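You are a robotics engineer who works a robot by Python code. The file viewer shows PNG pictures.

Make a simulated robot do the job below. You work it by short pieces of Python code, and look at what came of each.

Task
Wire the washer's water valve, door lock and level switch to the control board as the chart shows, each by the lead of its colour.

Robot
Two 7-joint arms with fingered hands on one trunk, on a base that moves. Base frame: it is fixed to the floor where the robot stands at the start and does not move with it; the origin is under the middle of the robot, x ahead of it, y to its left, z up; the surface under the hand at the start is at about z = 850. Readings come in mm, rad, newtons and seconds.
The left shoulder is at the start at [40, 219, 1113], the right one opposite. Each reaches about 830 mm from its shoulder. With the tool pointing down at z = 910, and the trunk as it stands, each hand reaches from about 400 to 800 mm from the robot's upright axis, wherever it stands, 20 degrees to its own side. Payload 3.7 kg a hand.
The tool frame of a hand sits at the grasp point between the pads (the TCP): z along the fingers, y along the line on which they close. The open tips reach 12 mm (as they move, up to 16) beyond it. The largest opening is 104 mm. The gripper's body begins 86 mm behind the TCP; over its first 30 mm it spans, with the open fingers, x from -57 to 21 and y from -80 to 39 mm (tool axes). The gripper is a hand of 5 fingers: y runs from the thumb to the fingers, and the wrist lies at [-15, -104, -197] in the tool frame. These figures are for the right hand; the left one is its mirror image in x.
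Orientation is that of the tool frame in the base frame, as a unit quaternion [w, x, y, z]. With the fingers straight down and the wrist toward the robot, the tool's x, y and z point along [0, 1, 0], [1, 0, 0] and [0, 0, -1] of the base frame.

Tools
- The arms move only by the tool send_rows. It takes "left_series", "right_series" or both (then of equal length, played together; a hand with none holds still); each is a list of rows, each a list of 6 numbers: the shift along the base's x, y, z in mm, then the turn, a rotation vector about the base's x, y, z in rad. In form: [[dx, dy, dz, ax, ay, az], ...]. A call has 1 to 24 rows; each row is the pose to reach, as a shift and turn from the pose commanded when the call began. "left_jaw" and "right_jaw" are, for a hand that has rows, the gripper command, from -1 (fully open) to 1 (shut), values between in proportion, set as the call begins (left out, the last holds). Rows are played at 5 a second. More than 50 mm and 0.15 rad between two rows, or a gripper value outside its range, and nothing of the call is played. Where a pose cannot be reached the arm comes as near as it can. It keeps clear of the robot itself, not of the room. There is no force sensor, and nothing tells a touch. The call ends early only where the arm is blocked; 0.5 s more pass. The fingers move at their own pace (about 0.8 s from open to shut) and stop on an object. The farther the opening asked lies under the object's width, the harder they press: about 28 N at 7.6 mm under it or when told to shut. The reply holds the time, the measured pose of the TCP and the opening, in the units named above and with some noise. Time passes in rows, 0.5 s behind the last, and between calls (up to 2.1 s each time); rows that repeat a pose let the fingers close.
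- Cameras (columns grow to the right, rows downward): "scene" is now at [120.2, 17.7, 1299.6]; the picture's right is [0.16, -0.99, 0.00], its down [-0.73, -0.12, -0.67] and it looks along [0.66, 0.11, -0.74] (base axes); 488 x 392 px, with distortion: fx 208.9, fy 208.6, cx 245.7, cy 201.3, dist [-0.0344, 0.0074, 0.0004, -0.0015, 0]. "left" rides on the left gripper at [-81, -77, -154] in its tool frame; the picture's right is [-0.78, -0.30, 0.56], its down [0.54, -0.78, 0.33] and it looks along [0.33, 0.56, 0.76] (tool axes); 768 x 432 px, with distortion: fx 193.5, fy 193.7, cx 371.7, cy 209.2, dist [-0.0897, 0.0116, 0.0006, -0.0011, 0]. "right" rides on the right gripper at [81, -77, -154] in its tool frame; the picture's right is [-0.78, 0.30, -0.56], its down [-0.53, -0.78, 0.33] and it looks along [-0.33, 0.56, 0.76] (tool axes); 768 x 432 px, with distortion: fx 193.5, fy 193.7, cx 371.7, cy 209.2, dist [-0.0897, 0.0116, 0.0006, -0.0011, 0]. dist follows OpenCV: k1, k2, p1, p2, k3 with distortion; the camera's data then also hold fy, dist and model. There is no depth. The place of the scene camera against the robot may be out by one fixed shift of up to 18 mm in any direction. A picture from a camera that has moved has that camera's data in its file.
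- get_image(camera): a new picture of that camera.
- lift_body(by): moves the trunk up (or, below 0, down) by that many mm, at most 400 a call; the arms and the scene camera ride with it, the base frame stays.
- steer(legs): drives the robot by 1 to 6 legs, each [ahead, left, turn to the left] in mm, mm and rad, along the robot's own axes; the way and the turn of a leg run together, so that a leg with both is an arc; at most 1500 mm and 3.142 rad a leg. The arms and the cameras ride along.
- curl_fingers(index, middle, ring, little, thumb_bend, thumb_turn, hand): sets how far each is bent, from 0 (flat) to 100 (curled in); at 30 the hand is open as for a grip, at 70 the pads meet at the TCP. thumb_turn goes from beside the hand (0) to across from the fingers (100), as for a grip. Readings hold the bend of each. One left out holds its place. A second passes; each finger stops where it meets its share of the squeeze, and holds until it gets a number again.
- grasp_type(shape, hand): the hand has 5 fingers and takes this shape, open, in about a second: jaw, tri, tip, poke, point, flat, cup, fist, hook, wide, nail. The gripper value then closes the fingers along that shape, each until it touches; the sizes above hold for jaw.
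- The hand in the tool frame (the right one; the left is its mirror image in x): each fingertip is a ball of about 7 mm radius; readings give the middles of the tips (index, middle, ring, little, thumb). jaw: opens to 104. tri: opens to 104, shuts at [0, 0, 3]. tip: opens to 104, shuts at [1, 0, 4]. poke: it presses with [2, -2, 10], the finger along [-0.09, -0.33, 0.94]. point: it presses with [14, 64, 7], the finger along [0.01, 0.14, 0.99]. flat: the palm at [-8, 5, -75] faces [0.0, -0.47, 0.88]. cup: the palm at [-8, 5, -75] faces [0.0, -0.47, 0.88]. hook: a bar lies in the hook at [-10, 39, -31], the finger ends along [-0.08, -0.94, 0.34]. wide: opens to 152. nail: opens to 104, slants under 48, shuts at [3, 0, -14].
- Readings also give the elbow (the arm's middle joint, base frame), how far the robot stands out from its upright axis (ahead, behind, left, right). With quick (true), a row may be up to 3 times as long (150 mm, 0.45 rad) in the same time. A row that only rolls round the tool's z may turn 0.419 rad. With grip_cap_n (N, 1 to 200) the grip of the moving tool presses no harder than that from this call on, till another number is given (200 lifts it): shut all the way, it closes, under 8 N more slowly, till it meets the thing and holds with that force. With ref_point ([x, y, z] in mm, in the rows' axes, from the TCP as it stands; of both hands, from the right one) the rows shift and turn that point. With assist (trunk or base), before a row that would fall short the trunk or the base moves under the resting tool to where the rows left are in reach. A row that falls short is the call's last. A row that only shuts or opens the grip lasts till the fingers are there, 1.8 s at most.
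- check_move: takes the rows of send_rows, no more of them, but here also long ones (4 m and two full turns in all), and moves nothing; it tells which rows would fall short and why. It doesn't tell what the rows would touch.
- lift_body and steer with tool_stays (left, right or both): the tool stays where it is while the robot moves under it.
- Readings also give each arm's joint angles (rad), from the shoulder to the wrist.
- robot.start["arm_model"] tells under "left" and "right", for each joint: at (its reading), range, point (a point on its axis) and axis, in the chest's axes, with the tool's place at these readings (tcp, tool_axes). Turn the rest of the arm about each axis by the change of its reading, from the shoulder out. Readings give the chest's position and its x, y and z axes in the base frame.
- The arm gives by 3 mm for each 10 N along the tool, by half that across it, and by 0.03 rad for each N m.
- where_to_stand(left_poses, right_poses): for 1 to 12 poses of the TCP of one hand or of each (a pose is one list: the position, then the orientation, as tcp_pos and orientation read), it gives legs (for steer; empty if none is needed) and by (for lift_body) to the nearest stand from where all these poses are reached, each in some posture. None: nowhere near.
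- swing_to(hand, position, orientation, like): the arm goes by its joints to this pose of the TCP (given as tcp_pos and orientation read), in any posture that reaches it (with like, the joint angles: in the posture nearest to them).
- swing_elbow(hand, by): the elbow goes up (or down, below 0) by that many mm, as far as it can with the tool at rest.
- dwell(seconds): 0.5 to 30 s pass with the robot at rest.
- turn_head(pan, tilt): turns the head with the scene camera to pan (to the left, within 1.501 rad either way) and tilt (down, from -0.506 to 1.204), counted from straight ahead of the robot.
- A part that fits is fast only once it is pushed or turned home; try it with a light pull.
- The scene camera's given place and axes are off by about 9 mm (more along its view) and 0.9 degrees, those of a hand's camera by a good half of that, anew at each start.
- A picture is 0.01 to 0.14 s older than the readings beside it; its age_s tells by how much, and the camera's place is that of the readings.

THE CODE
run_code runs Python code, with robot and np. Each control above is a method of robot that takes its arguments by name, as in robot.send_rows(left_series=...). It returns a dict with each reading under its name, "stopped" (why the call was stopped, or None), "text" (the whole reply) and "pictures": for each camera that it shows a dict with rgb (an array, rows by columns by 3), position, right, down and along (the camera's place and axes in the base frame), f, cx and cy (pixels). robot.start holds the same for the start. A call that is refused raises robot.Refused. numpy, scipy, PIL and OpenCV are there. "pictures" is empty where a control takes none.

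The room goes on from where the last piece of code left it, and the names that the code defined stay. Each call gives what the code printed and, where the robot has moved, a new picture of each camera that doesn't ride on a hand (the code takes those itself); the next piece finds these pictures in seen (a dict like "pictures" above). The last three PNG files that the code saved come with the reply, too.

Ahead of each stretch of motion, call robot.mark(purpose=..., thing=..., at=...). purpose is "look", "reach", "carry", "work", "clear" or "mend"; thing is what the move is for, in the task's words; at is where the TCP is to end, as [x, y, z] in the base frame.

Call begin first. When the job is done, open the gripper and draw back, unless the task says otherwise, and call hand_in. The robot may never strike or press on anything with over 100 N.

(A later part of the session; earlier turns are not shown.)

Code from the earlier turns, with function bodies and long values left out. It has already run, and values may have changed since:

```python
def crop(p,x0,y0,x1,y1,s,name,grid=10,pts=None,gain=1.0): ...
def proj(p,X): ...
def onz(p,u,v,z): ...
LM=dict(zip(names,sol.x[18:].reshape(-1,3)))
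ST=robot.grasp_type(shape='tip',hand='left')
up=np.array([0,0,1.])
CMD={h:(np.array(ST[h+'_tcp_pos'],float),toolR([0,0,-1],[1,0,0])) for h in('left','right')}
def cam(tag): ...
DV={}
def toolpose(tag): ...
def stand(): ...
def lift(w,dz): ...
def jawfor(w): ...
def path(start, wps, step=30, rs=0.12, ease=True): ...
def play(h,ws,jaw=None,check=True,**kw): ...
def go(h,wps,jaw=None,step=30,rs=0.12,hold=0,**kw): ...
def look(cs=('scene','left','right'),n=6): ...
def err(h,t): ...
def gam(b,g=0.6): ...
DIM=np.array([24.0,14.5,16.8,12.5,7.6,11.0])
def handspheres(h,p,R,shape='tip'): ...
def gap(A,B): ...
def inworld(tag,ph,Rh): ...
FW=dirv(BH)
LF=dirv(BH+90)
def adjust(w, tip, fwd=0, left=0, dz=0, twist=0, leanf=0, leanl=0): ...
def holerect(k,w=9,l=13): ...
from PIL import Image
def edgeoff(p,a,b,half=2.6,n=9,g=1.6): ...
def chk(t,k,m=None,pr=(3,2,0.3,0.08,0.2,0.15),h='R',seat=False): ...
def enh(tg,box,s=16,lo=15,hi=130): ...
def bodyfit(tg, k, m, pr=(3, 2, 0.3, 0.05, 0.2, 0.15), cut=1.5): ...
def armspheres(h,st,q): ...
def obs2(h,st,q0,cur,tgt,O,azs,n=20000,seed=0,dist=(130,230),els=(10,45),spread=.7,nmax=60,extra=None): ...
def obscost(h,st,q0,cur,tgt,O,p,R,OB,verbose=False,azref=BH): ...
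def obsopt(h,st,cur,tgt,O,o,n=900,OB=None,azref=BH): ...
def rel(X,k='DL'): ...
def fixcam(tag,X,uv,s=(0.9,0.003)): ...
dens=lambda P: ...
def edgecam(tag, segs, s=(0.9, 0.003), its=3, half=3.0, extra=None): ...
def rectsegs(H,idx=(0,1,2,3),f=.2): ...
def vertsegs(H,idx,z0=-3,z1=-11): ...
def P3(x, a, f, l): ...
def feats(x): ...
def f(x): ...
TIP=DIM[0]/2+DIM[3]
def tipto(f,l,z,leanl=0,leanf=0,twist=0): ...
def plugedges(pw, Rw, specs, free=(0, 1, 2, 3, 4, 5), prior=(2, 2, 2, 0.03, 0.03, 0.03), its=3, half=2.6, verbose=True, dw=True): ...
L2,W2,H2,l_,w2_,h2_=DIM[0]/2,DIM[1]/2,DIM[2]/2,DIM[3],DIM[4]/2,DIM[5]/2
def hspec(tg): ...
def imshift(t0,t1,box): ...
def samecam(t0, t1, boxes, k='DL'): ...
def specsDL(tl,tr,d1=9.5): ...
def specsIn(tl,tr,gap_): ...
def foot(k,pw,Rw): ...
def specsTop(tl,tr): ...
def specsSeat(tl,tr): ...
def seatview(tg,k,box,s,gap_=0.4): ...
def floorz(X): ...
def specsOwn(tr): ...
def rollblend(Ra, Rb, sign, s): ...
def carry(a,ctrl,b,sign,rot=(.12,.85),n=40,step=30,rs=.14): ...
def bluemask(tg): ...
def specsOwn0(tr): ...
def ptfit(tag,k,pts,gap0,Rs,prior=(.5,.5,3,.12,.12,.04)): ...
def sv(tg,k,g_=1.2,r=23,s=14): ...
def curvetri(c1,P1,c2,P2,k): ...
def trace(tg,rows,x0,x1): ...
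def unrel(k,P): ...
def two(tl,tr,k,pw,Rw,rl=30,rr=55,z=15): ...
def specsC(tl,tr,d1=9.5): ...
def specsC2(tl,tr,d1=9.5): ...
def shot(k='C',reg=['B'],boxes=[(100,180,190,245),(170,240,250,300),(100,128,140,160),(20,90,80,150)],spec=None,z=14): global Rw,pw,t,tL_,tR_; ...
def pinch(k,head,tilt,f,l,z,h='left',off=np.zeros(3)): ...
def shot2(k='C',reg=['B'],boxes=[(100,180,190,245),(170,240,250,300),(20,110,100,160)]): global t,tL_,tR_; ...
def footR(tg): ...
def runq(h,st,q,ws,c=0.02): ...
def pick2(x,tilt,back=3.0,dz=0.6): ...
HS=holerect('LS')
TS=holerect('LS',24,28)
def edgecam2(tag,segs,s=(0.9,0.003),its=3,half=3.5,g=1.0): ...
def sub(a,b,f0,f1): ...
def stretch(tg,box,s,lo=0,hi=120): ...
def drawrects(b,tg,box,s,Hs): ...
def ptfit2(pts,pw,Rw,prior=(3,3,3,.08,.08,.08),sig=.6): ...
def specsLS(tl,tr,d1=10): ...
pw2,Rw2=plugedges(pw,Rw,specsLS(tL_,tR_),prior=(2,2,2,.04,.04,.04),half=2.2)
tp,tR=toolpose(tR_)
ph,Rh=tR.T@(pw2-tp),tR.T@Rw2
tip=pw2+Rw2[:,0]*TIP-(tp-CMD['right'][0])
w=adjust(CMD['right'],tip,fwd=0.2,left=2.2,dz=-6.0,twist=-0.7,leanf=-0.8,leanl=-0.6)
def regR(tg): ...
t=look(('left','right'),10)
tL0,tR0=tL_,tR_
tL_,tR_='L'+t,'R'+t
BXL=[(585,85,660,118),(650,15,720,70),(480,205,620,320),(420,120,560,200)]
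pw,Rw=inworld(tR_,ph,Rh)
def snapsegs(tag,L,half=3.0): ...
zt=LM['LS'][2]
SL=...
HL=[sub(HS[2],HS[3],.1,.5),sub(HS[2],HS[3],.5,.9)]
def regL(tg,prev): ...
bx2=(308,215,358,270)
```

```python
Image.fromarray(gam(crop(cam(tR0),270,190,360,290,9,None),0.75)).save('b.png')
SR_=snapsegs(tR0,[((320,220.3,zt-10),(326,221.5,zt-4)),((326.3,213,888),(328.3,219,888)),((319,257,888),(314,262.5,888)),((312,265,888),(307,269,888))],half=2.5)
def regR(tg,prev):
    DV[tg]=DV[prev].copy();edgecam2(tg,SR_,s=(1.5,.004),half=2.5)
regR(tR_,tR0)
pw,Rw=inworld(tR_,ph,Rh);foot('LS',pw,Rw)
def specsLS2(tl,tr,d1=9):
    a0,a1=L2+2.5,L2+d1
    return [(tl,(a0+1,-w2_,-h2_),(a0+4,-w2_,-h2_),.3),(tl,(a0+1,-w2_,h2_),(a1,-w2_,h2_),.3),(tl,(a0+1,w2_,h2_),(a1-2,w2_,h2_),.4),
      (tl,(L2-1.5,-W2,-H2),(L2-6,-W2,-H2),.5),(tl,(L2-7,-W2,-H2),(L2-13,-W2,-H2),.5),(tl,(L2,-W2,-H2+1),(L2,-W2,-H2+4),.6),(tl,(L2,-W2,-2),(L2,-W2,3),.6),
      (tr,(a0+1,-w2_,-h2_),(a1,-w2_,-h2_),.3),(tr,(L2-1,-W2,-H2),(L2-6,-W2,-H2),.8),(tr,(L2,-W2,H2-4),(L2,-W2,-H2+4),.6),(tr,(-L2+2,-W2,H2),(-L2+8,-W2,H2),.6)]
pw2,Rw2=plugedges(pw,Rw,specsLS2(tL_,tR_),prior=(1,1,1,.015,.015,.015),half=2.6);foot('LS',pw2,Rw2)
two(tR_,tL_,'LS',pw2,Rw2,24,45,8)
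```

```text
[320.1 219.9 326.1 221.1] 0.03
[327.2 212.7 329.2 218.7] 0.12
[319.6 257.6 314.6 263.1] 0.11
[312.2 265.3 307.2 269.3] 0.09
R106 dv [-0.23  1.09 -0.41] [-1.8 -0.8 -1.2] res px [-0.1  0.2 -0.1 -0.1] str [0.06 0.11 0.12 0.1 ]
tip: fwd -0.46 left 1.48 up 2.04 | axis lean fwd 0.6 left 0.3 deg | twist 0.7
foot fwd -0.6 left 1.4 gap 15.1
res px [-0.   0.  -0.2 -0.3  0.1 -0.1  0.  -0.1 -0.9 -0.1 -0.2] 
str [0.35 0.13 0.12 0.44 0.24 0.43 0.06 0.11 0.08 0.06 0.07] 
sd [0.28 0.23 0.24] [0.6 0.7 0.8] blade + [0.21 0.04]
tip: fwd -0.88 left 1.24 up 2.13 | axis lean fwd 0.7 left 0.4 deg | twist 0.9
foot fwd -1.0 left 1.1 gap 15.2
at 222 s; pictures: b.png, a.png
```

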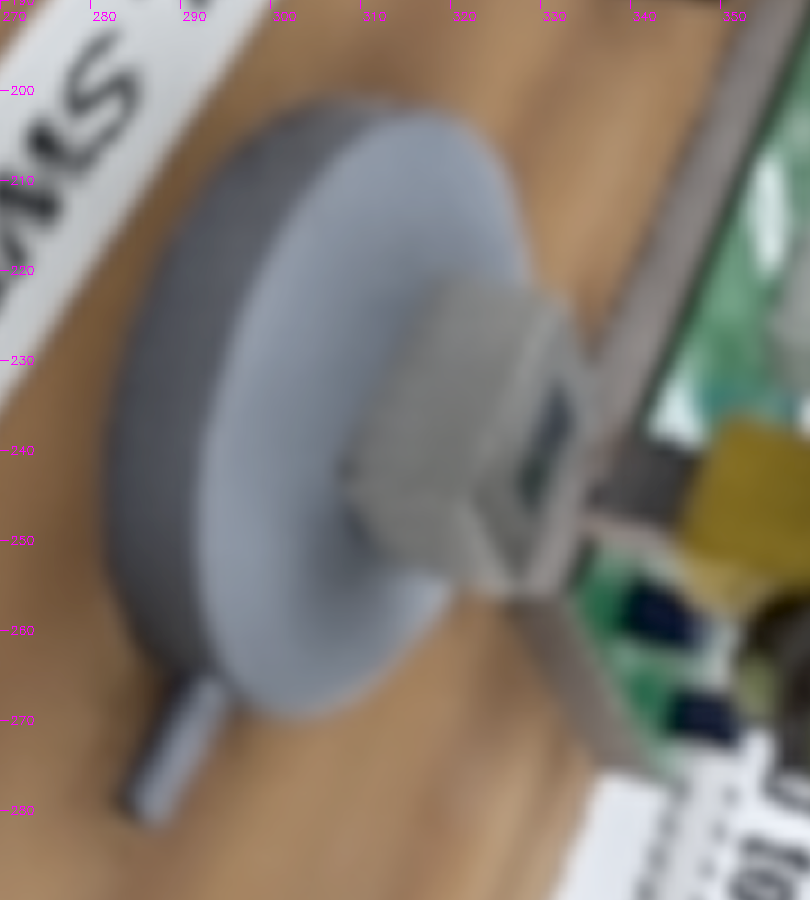

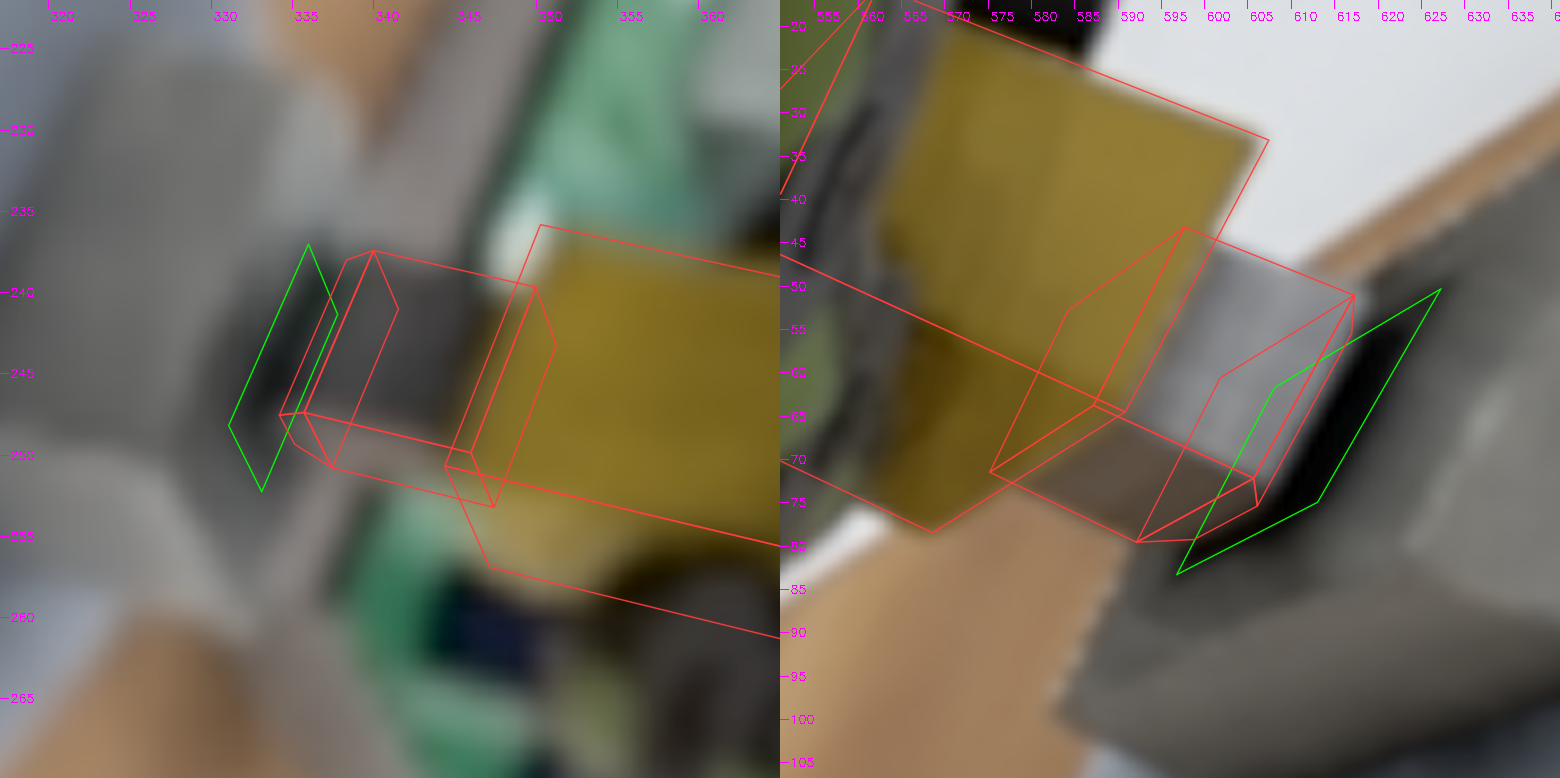

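```python
tp,tR=toolpose(tR_);ph,Rh=tR.T@(pw2-tp),tR.T@Rw2;print(ph)
tip=pw2+Rw2[:,0]*TIP-(tp-CMD['right'][0])
w=adjust(CMD['right'],tip,fwd=0.8,left=-1.1,dz=-0.5)
play('right',[w])
def shotS(spec=None,z=8):
    global t,tL_,tR_,pw,Rw
    t=look(('left','right'),10);err('right',t)
    a,b=tL_,tR_;tL_,tR_='L'+t,'R'+t;regL(tL_,a);regR(tR_,b)
    pw,Rw=inworld(tR_,ph,Rh);foot('LS',pw,Rw)
    if spec:pw,Rw=plugedges(pw,Rw,spec(tL_,tR_),prior=(1,1,1,.015,.015,.015),half=2.6);foot('LS',pw,Rw)
    two(tR_,tL_,'LS',pw,Rw,26,50,z)
shotS(specsLS2)
```

```text
[ 3.63 -1.31  4.9 ]
t 222.1 stopped None base [101.2, -37.7, 0.148] chest [103.2, -37.4, 1214.0]
right [598.6, -186.6, 936.1] [0.415, -0.102, 0.902, 0.067] w 9.6 q [0.185, 1.052, -0.384, 2.037, 1.47, -0.667, -1.567] tips [0.3, 12.2, 3.7] [-0.6, -15.0, 2.4]
actual-cmd [ 0.27 -0.05 -0.71] rot(mrad) [ 5.34 -2.33  3.34]
L107 dv [-0.51 -0.42 -0.29] [ 0.5 -0.2 -0.6] res px [-0.   0.   0.1  0.1 -0.1  0.  -0.  -0. ] str [0.16 0.14 0.15 0.15 0.06 0.13 0.12 0.14]
R107 dv [-1.01  0.62 -0.07] [-0.8 -1.3  0.4] res px [ 0.1 -0.  -0.   0.1] str [0.03 0.12 0.1  0.12]
tip: fwd 0.74 left -0.25 up 2.23 | axis lean fwd 0.6 left 0.4 deg | twist 0.8
foot fwd 0.6 left -0.3 gap 15.3
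res px [-0.   0.  -0.2 -0.3  0.1  0.   0.2 -0.1 -0.8  0.5 -0.1] 
str [0.36 0.14 0.13 0.44 0.23 0.42 0.06 0.12 0.08 0.06 0.07] 
sd [0.28 0.23 0.24] [0.6 0.7 0.8] blade + [0.2  0.07]
tip: fwd 0.43 left -0.28 up 2.51 | axis lean fwd 0.8 left 0.6 deg | twist 0.9
foot fwd 0.2 left -0.4 gap 15.6
at 222 s; pictures: scene, a.png
```

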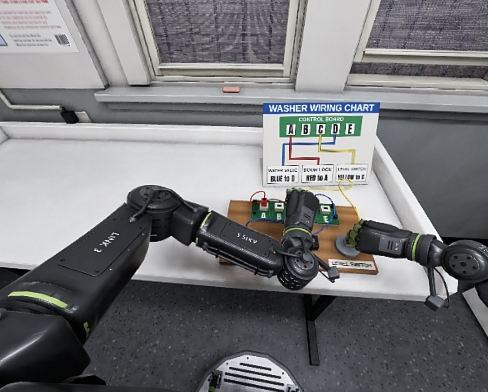

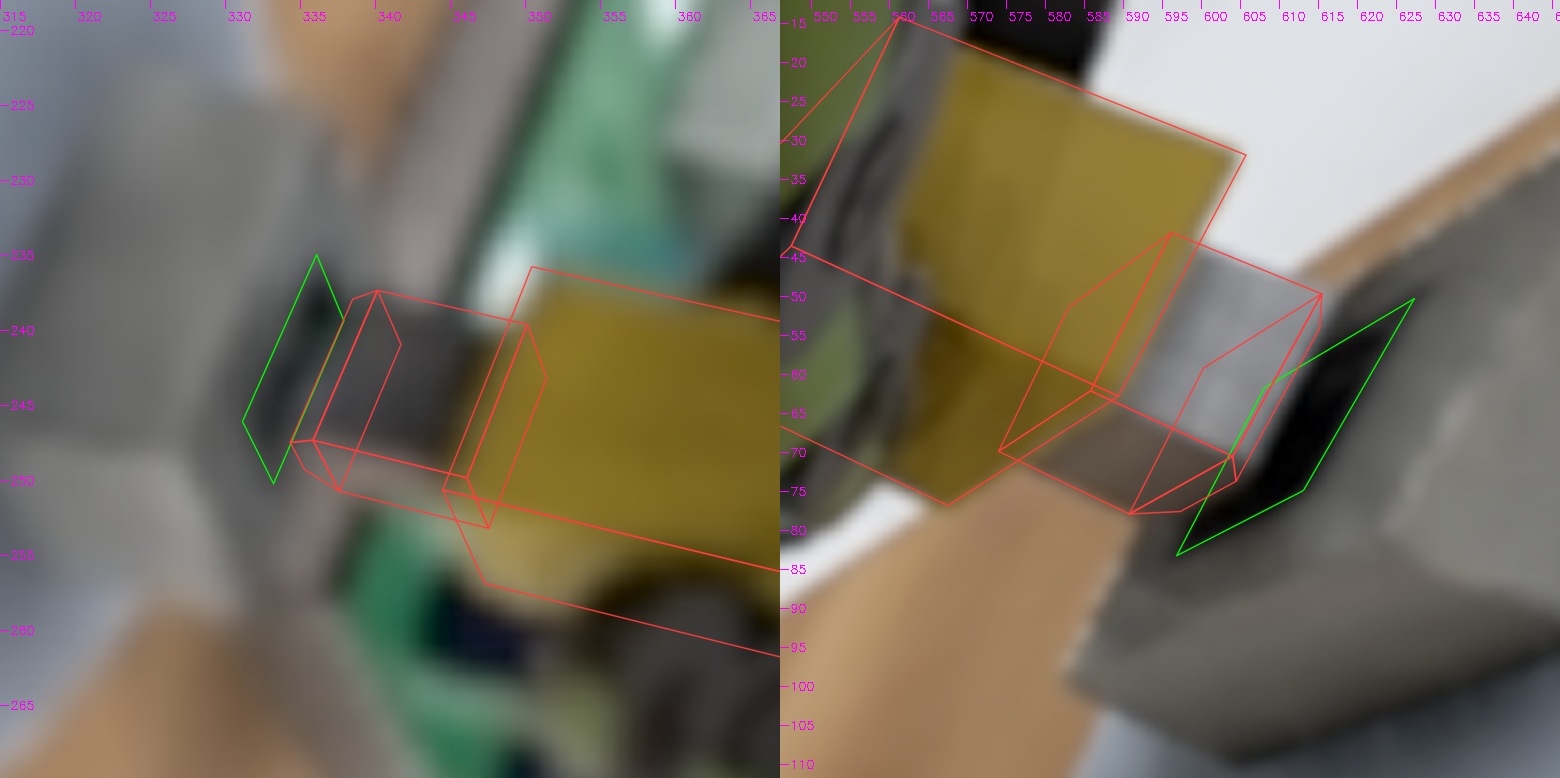

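```python
tp,tR=toolpose(tR_);ph,Rh=tR.T@(pw-tp),tR.T@Rw
w0=(CMD['right'][0]-0.15*FW+0.1*LF,CMD['right'][1])
robot.mark(purpose='work',thing='yellow lead, second plug into the level switch',at=lift(w0,-12)[0].tolist())
play('right',[lift(w0,-2),lift(w0,-5),lift(w0,-7.5)])
shotS(z=10);print(ST['right_fingertips'])
```

```text
t 223.1 stopped None base [101.2, -37.7, 0.148] chest [102.7, -37.0, 1214.1]
right [600.2, -185.7, 930.6] [0.417, -0.103, 0.901, 0.07] w 9.7 q [0.175, 1.045, -0.387, 2.025, 1.475, -0.654, -1.59] tips [0.3, 12.2, 3.7] [-0.6, -15.0, 2.4]
actual-cmd [-0.06 -0.83  1.51] rot(mrad) [ 5.73 -6.31  4.54]
L108 dv [-0.34 -0.43 -0.11] [ 0.5 -0.3 -0.5] res px [-0.   0.   0.1  0.1 -0.1  0.1 -0.1 -0.1] str [0.16 0.16 0.13 0.15 0.05 0.12 0.12 0.13]
R108 dv [-0.5  -0.12  0.04] [ 0.4 -0.7  0.7] res px [ 0.1 -0.1  0.2 -0.1] str [0.08 0.09 0.11 0.11]
tip: fwd -0.53 left 0.14 up -2.35 | axis lean fwd 1.0 left 0.6 deg | twist 1.1
foot fwd -0.8 left -0.0 gap 10.7
[[0.3, 12.2, 3.7], [-9.4, -2.5, -58.1], [-25.3, -4.3, -64.7], [-37.4, -5.4, -70.2], [-0.6, -15.0, 2.4]]
at 223 s; pictures: scene, a.png
```

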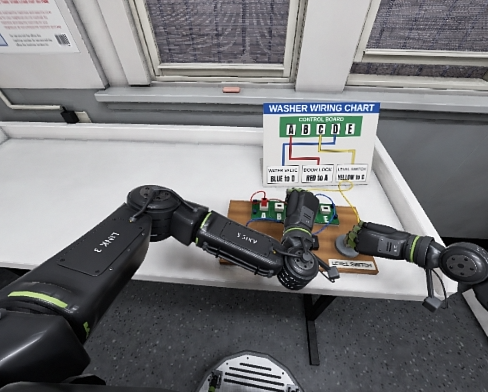

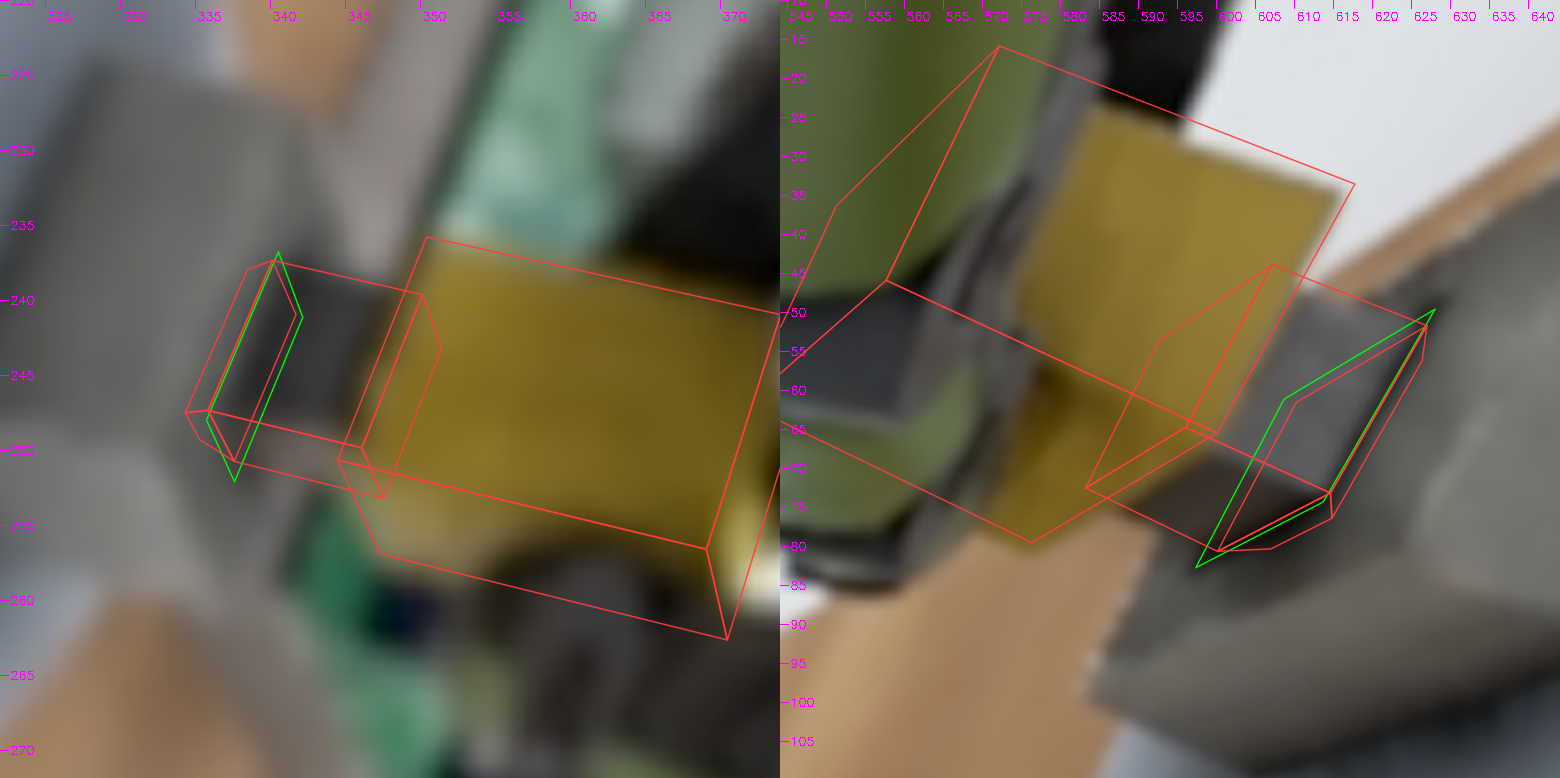

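```python
w0=CMD['right']
play('right',[lift(w0,-3),lift(w0,-6)])
shotS(z=10);print(ST['right_fingertips'])
```

```text
t 223.9 stopped None base [101.2, -37.8, 0.148] chest [102.0, -36.5, 1214.4]
right [601.1, -185.2, 925.9] [0.418, -0.102, 0.9, 0.069] w 10.3 q [0.169, 1.037, -0.393, 2.016, 1.473, -0.646, -1.604] tips [0.3, 12.2, 3.7] [0.4, -14.2, 2.9]
actual-cmd [ 0.86 -0.03  2.19] rot(mrad) [ 8.51 -9.38  1.84]
L109 dv [ 0.33 -0.36  0.79] [-0.2 -0.7 -0.1] res px [ 0.1 -0.   0.1  0.   0.1  0.1 -0.2 -0. ] str [0.16 0.15 0.15 0.15 0.05 0.13 0.12 0.13]
R109 dv [0.17 0.45 0.14] [-0.2  0.4  0.7] res px [ 0.2 -0.2  0.3 -0.1] str [0.08 0.1  0.13 0.1 ]
tip: fwd 1.23 left 0.55 up -6.73 | axis lean fwd 1.3 left 0.8 deg | twist 0.9
foot fwd 0.9 left 0.4 gap 6.4
[[0.3, 12.2, 3.7], [-9.4, -2.5, -58.1], [-25.3, -4.3, -64.7], [-37.4, -5.4, -70.2], [0.4, -14.2, 2.9]]
at 224 s; pictures: scene, a.png
```

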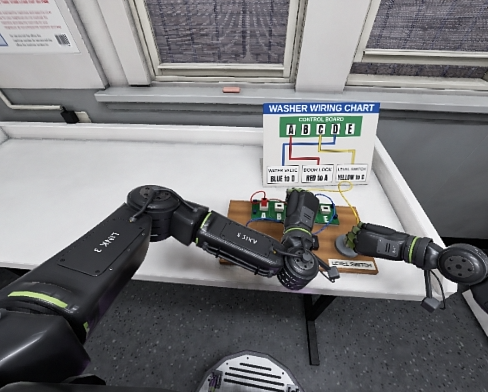

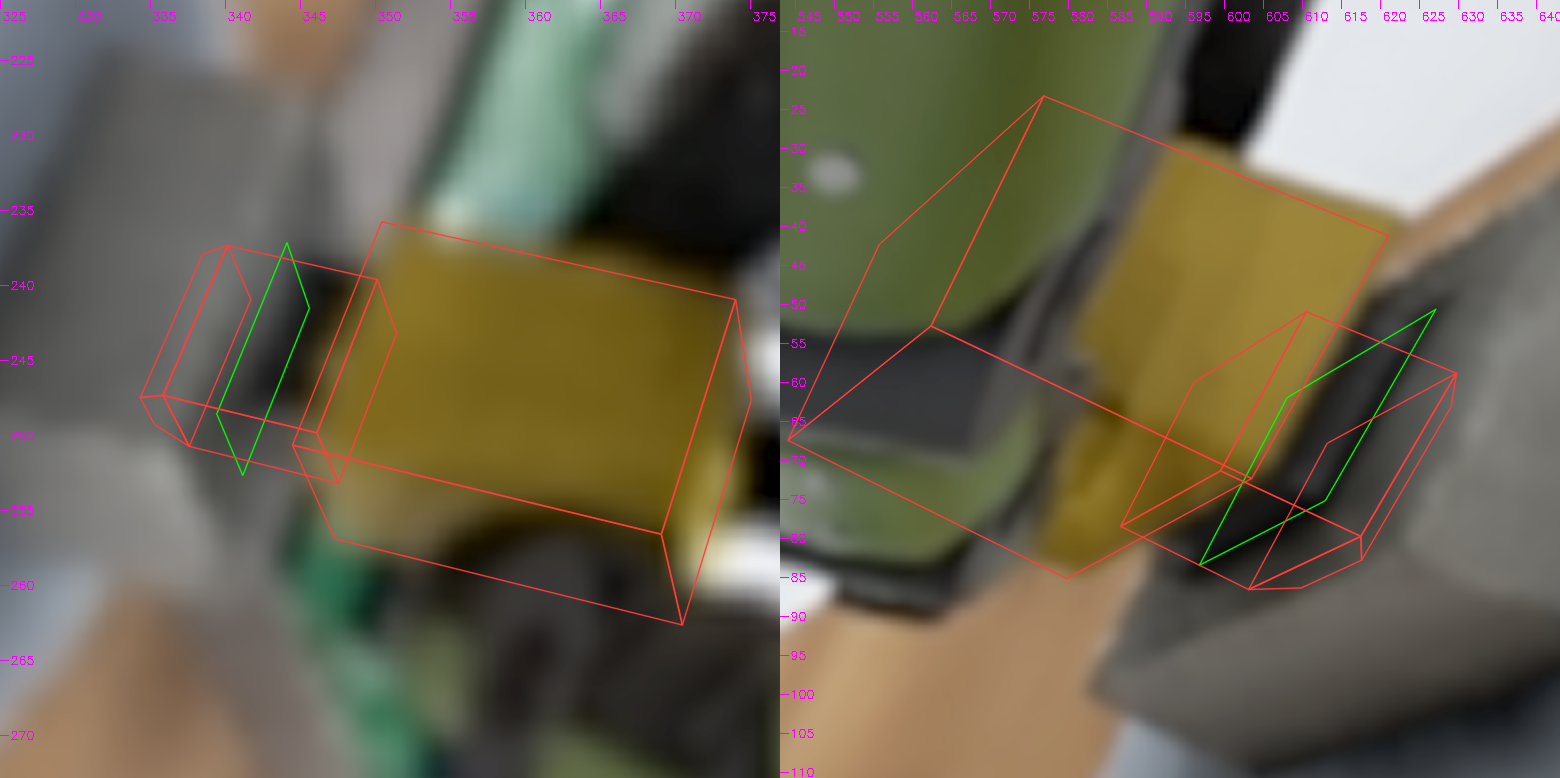

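```python
pts=[(tL_,(L2,-W2,-H2),(623,39)),(tL_,(L2,W2,H2),(581,84.5)),(tL_,(L2,-W2,H2),(604,71.5)),(tR_,(L2,-W2,H2),(351,236)),(tR_,(L2,-W2,-H2),(345.3,250.5)),(tR_,(L2,W2,-H2),(347.5,256.8)),(tR_,(-L2,-W2,-H2),(369.5,256.4))]
pC,RC=ptfit2(pts,pw,Rw,prior=(1.5,1.5,2,.05,.05,.04));foot('LS',pC,RC)
w0=lift(CMD['right'],2.5);off=np.array([0.2,-0.2,-0.8])
w=pinch('LS',0,20,0.3,0,23.8,h='right',off=off)
ws=path(w0,[w],10,.12)
mm,ee,Q=runq('right',stand(),np.array(ST['right_joint angles']),ws);print(len(ws),round(mm,2),round(ee),np.round(Q[-1],2))
OL=np.vstack([handspheres('left',*CMD['left']),armspheres('left',stand(),np.array(ST['left_joint angles']))]);print([round(gap(handspheres('right',*w_),OL)) for w_ in ws])
robot.mark(purpose='reach',thing='yellow lead, second plug in the level switch',at=w[0].tolist())
play('right',[w0])
play('right',[w0]*2+ws,jaw=jawfor(30),grip_cap_n=200)
t=look(('left','right'),10);err('right',t);a,b=tL_,tR_;tL_,tR_='L'+t,'R'+t;regL(tL_,a)
tp,tR=toolpose(tR_);print(rel(tp+np.array(ST['right_fingertips'])@tR.T,'LS')[[0,4]])
two(tR_,tL_,'LS',pC,RC,36,62,14)
```

```text
res [-0.4  0.2 -0.2 -0.5  0.1 -0.2 -0.4 -0.5 -0.6 -0.2 -0.3 -0.   0.  -0.1]
tip: fwd 0.11 left 0.29 up -6.48 | axis lean fwd 0.1 left 0.4 deg | twist -0.3
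foot fwd 0.1 left 0.2 gap 6.6
6 0.51 0 [ 0.7   0.96 -0.71  1.79  1.58 -1.17 -1.23]
[65, 68, 72, 77, 82, 84]
t 224.2 stopped None base [101.2, -37.8, 0.148] chest [102.4, -36.5, 1214.3]
right [601.0, -185.3, 926.2] [0.416, -0.103, 0.901, 0.069] w 10.3 q [0.171, 1.038, -0.393, 2.018, 1.473, -0.649, -1.599] tips [0.3, 12.2, 3.7] [0.1, -15.2, 2.9]
t 226.8 stopped None base [101.2, -37.7, 0.148] chest [104.4, -37.3, 1214.1]
right [602.6, -187.2, 928.0] [0.173, -0.11, 0.979, 0.02] w 31.6 q [0.618, 0.913, -0.581, 1.796, 1.532, -1.241, -1.239] tips [0.4, 21.3, 3.9] [-0.1, -23.5, 3.3]
actual-cmd [-0.08  1.24 -0.74] rot(mrad) [ 1.67 -1.37  0.64]
L110 dv [-0.22  0.23  0.04] [-0.8 -0.4 -1.3] res px [ 0.5  0.4  0.4  1.6 -0.3  0.2 -1.1 -0.9] str [0.07 0.19 0.21 0.03 0.21 0.13 0.11 0.15]
[[  0.   22.5  23.6]
 [  0.3 -22.3  24.2]]
at 229 s; pictures: scene, a.png
```

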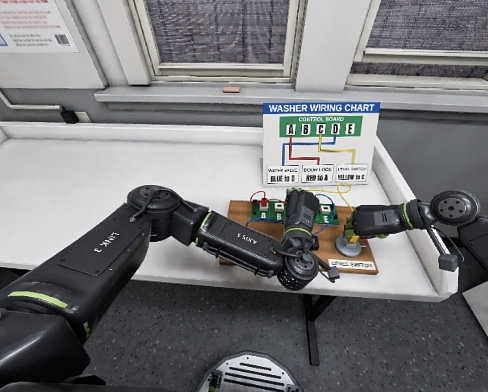

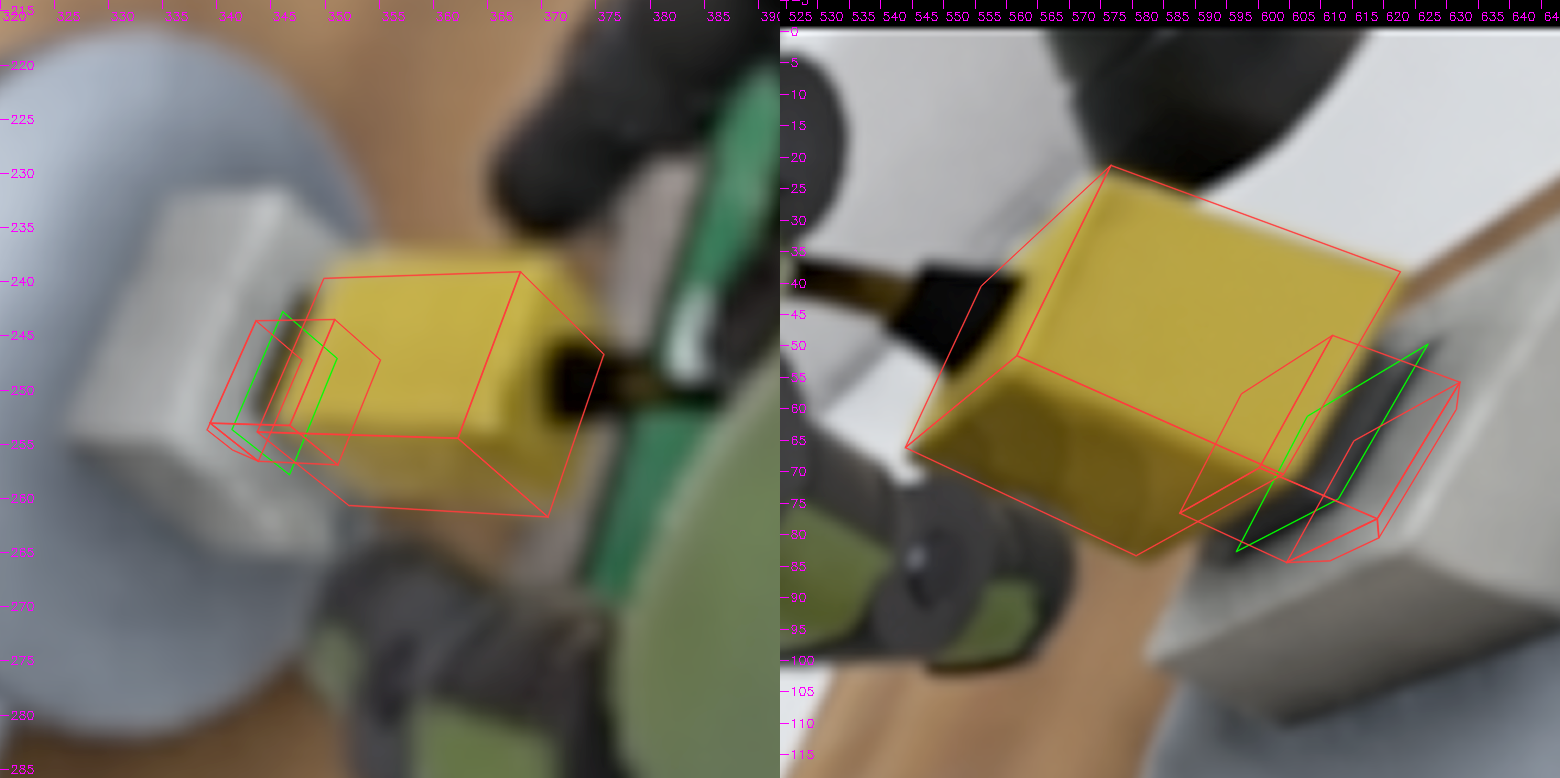

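```python
SL2=[SL[i] for i in(0,1,2,4,5,6,7)]
def regL(tg,prev):
    DV[tg]=DV[prev].copy();edgecam2(tg,SL2,s=(1.2,.003),half=3.0)
regL(tL_,a)
pL=[(tL_,(L2,-W2,-H2),(622.5,39)),(tL_,(L2,W2,H2),(581.5,85)),(tL_,(L2,-W2,H2),(604.3,72)),(tL_,(-L2,-W2,-H2),(576.5,23)),(tL_,(-L2,-W2,H2),(561,54.5)),(tL_,(-L2,W2,H2),(544.5,68.5))]
pw,Rw=ptfit2(pL,pC,RC,prior=(.6,.6,1,.1,.1,.05));foot('LS',pw,Rw)
def corner(pw,Rw,v):return pw+Rw@(np.array(v)*[1,np.sign(Rw[:,1]@FW),np.sign(Rw[:,2]@LF)])
pR=[((L2,-W2,H2),(351.3,237.8)),((L2,-W2,-H2),(345,252.5)),((L2,W2,-H2),(353.5,259.5)),((-L2,-W2,H2),(371,237.3)),((-L2,-W2,-H2),(365.3,253.5)),((-L2,W2,-H2),(372,260.5))]
fixcam(tR_,[corner(pw,Rw,v) for v,uv in pR[:3]],[uv for v,uv in pR[:3]],s=(1.5,.004))
pw,Rw=ptfit2(pL+[(tR_,v,uv) for v,uv in pR],pw,Rw,prior=(.6,.6,1,.1,.1,.05));foot('LS',pw,Rw)
print('axis at pinch height',rel(pw-Rw[:,0]*4.8,'LS'))
tp,tR=toolpose(tR_);T=tp+np.array(ST['right_fingertips'])@tR.T;print(rel(T,'LS')[[0,4]],proj(cam(tL_),T[[0,4]]))
two(tR_,tL_,'LS',pw,Rw,36,62,14)
```

```text
L110 dv [ 0.72 -0.29  0.5 ] [ 0.5 -0.9 -1. ] res px [ 0.5  0.4  0.5  0.1  0.6 -0.3 -0.8] str [0.07 0.19 0.21 0.21 0.13 0.11 0.15]
res [ 0.5  0.2 -0.3 -0.4  0.2  0.2 -0.5  0.4  0.4 -0.3 -0.6 -0.2]
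tip: fwd 0.05 left 0.23 up -7.21 | axis lean fwd -0.1 left -0.9 deg | twist -1.3
foot fwd 0.1 left 0.4 gap 5.9
dv [-1.3   0.87 -0.11] [-1.3 -1.9  0.2] res [-0.2  0.6  0.1 -0.2 -0.1 -0.2]
res [ 0.5  0.2 -0.2 -0.3 -0.1 -0.  -0.9  0.5 -0.1 -0.4 -0.7 -0.2 -0.2  0.6  0.1 -0.1 -0.3 -0.1 -1.4  0.4 -1.3 -0.7 -0.1 -0.2]
tip: fwd -0.09 left 0.31 up -7.27 | axis lean fwd -1.0 left -0.3 deg | twist -1.1
foot fwd 0.1 left 0.4 gap 5.8
axis at pinch height [[ 0.4  0.5 22.8]]
[[ -0.3  21.   22.2]
 [  0.  -23.8  22.9]] [[556.7   86.57]
 [593.19   8.71]]
at 229 s; pictures: a.png
```

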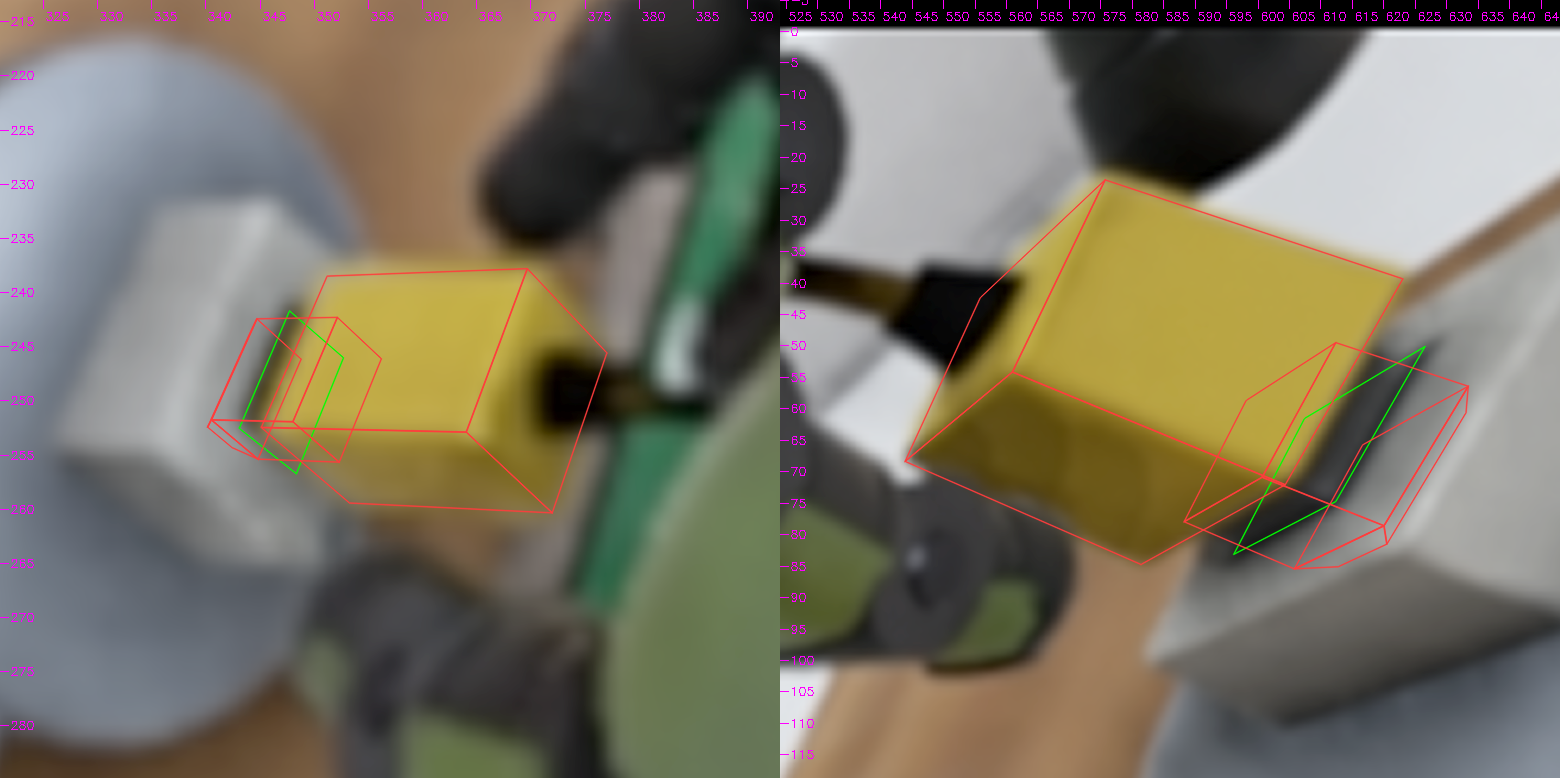

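```python
pC,RC=pw.copy(),Rw.copy()
w=(CMD['right'][0]+0.6*FW+1.5*LF+0.3*up,CMD['right'][1])
play('right',[w])
play('right',[w]*4,jaw=1,grip_cap_n=25)
def shot3():
    global t,tL_,tR_
    t=look(('left','right'),10);err('right',t);a,b=tL_,tR_;tL_,tR_='L'+t,'R'+t;regL(tL_,a);DV[tR_]=DV[b].copy()
    tp,tR=toolpose(tR_);print(ST['right_fingertips'][0],ST['right_fingertips'][4],rel(tp+np.array(ST['right_fingertips'])@tR.T,'LS')[[0,4]].tolist())
shot3();two(tR_,tL_,'LS',pC,RC,36,62,14)
```

```text
t 231.6 stopped None base [101.2, -37.7, 0.148] chest [104.1, -37.5, 1214.1]
right [602.1, -185.5, 928.9] [0.172, -0.109, 0.979, 0.021] w 31.6 q [0.621, 0.908, -0.583, 1.796, 1.529, -1.241, -1.236] tips [0.4, 21.3, 3.9] [-0.1, -23.5, 3.3]
t 233.7 stopped None base [101.2, -37.7, 0.148] chest [104.1, -37.4, 1214.1]
right [602.1, -185.4, 928.9] [0.172, -0.109, 0.979, 0.021] w 10.4 q [0.621, 0.908, -0.583, 1.794, 1.529, -1.241, -1.237] tips [1.1, 11.8, 4.0] [-0.2, -13.5, 2.7]
actual-cmd [ 0.87  1.03 -0.5 ] rot(mrad) [ 4.31 -1.08  1.26]
L111 dv [ 0.46 -0.14  0.43] [ 0.6 -0.9 -1. ] res px [ 0.3  0.5  0.5  0.   0.5 -0.3 -0.8] str [0.06 0.16 0.18 0.25 0.14 0.13 0.15]
[1.1, 11.8, 4.0] [-0.2, -13.5, 2.7] [[0.6, 12.6, 22.4], [1.4, -12.7, 24.0]]
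at 234 s; pictures: scene, a.png
```

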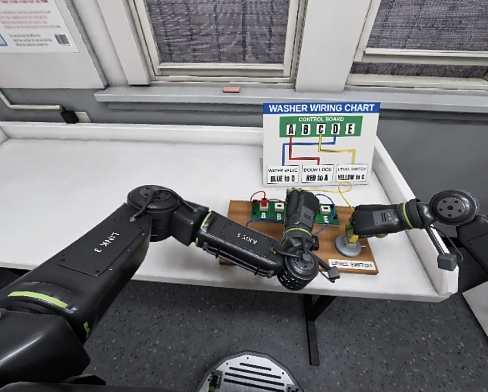

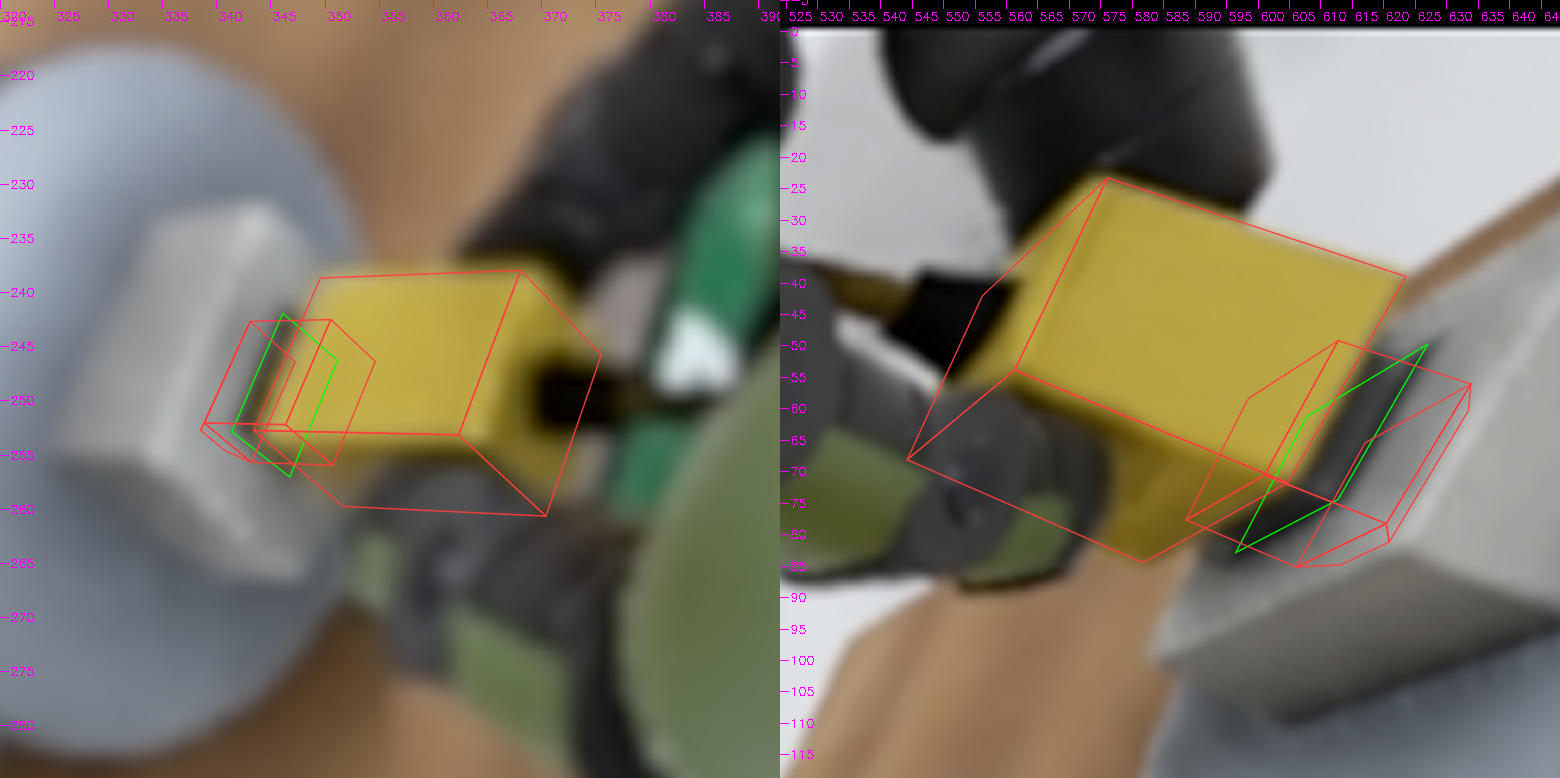

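```python
w1=CMD['right']
def pr(w,d):return (w[0]-d*up-0.08*d*FW-0.04*d*LF,w[1])
robot.mark(purpose='work',thing='yellow lead, second plug into the level switch',at=pr(w1,18)[0].tolist())
play('right',[pr(w1,d) for d in(3,6.5,10)])
shot3()
def seatS():Image.fromarray(np.hstack([seatview(tR_,'LS',(320,215,390,280),11,1.0)[:700],seatview(tL_,'LS',(535,5,670,115),6.4,1.0)[:700]])).save('a.png')
seatS()
```

```text
t 234.5 stopped None base [101.2, -37.8, 0.148] chest [102.2, -36.6, 1215.0]
right [600.6, -185.3, 926.7] [0.176, -0.107, 0.978, 0.023] w 10.9 q [0.611, 0.908, -0.579, 1.792, 1.529, -1.229, -1.248] tips [1.1, 11.8, 4.0] [-1.5, -13.8, 1.2]
actual-cmd [0.78 0.32 6.26] rot(mrad) [ 9.36 -7.73 -0.23]
L112 dv [-0.09 -0.09  0.7 ] [ 0.6 -1.6 -1. ] res px [ 0.2  0.5  0.4 -0.   0.5 -0.2 -0.8] str [0.06 0.14 0.17 0.25 0.13 0.13 0.15]
[1.1, 11.8, 4.0] [-1.5, -13.8, 1.2] [[-0.4, 11.6, 19.2], [1.0, -14.1, 22.6]]
at 235 s; pictures: scene, a.png
```

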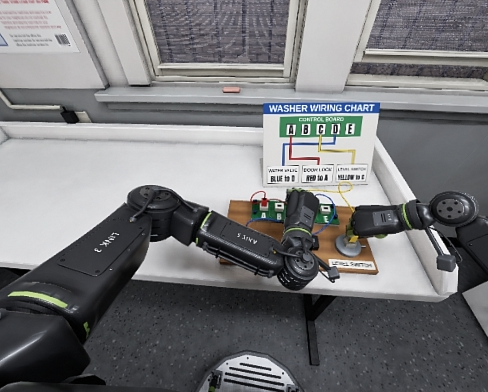

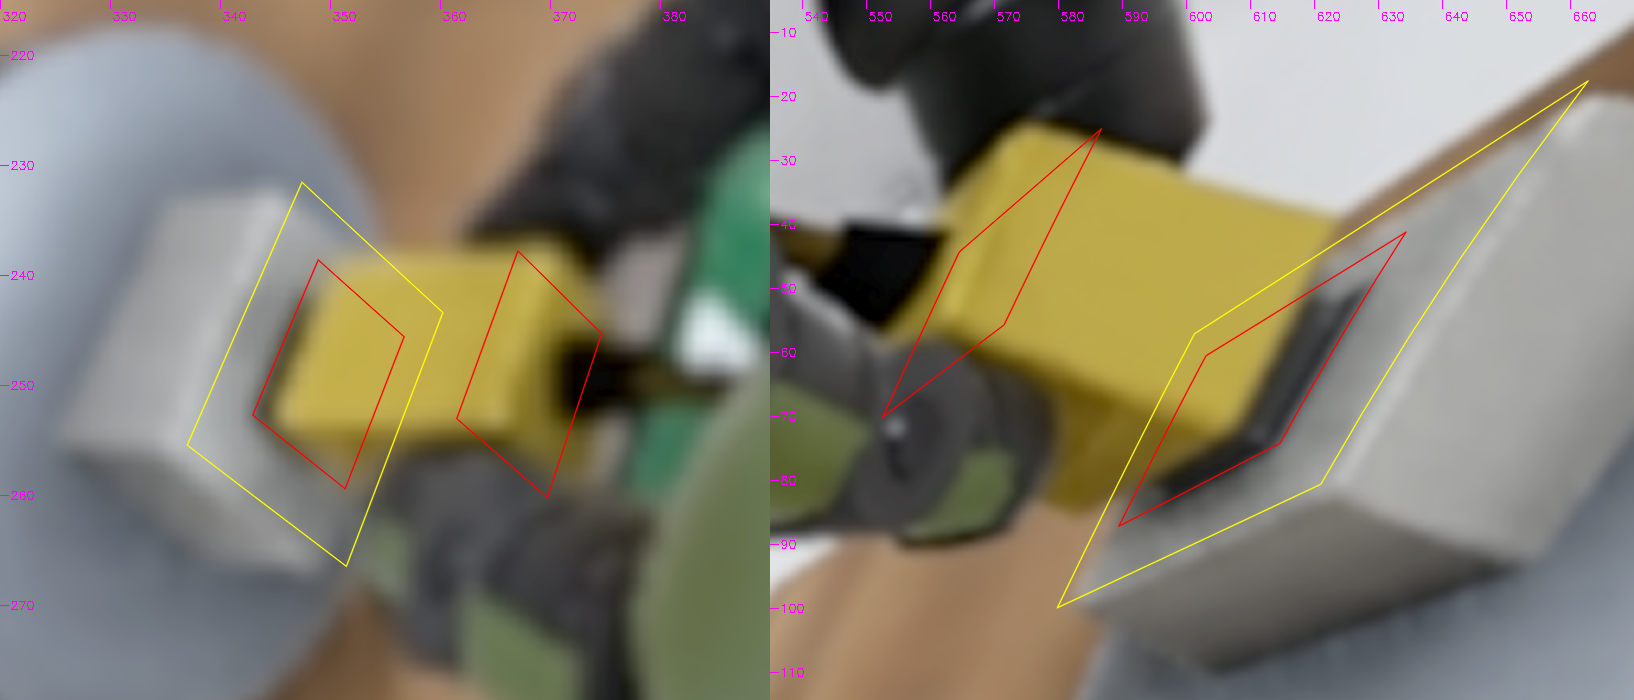

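```python
w1=CMD['right']
def pr(w,d):return (w[0]-d*up-0.1*d*FW,w[1])
play('right',[pr(w1,d) for d in(3,6,9)])
shot3();seatS()
def footL(tg):
    c=cam(tg);H=holerect('LS',DIM[1],DIM[2])+1.0*up;o=edgeoff(c,H[2]+.3*(H[3]-H[2]),H[2]+.8*(H[3]-H[2]),half=4);k=(proj(c,(H[2]+H[3])/2+up)-proj(c,(H[2]+H[3])/2))[0]@o[1];print(tg,'foot gap',round(1+o[0]/k,2),round(o[3],2))
footL(tL_)
```

```text
t 235.5 stopped None base [101.2, -37.8, 0.148] chest [101.3, -36.8, 1214.5]
right [601.6, -185.3, 921.5] [0.179, -0.107, 0.978, 0.025] w 10.9 q [0.593, 0.908, -0.578, 1.787, 1.527, -1.211, -1.264] tips [1.1, 11.8, 4.0] [-1.5, -13.8, 1.2]
actual-cmd [ 0.72  0.92 11.05] rot(mrad) [ 12.25 -14.05  -0.48]
L113 dv [-0.14  0.01  0.61] [ 0.4 -1.4 -1.5] res px [ 0.6  0.5  0.4  0.   0.7 -0.2 -0.9] str [0.12 0.08 0.15 0.27 0.12 0.13 0.15]
[1.1, 11.8, 4.0] [-1.5, -13.8, 1.2] [[-1.2, 12.2, 15.0], [0.2, -13.5, 18.4]]
L113 foot gap 0.04 0.11
at 236 s; pictures: scene, a.png
```

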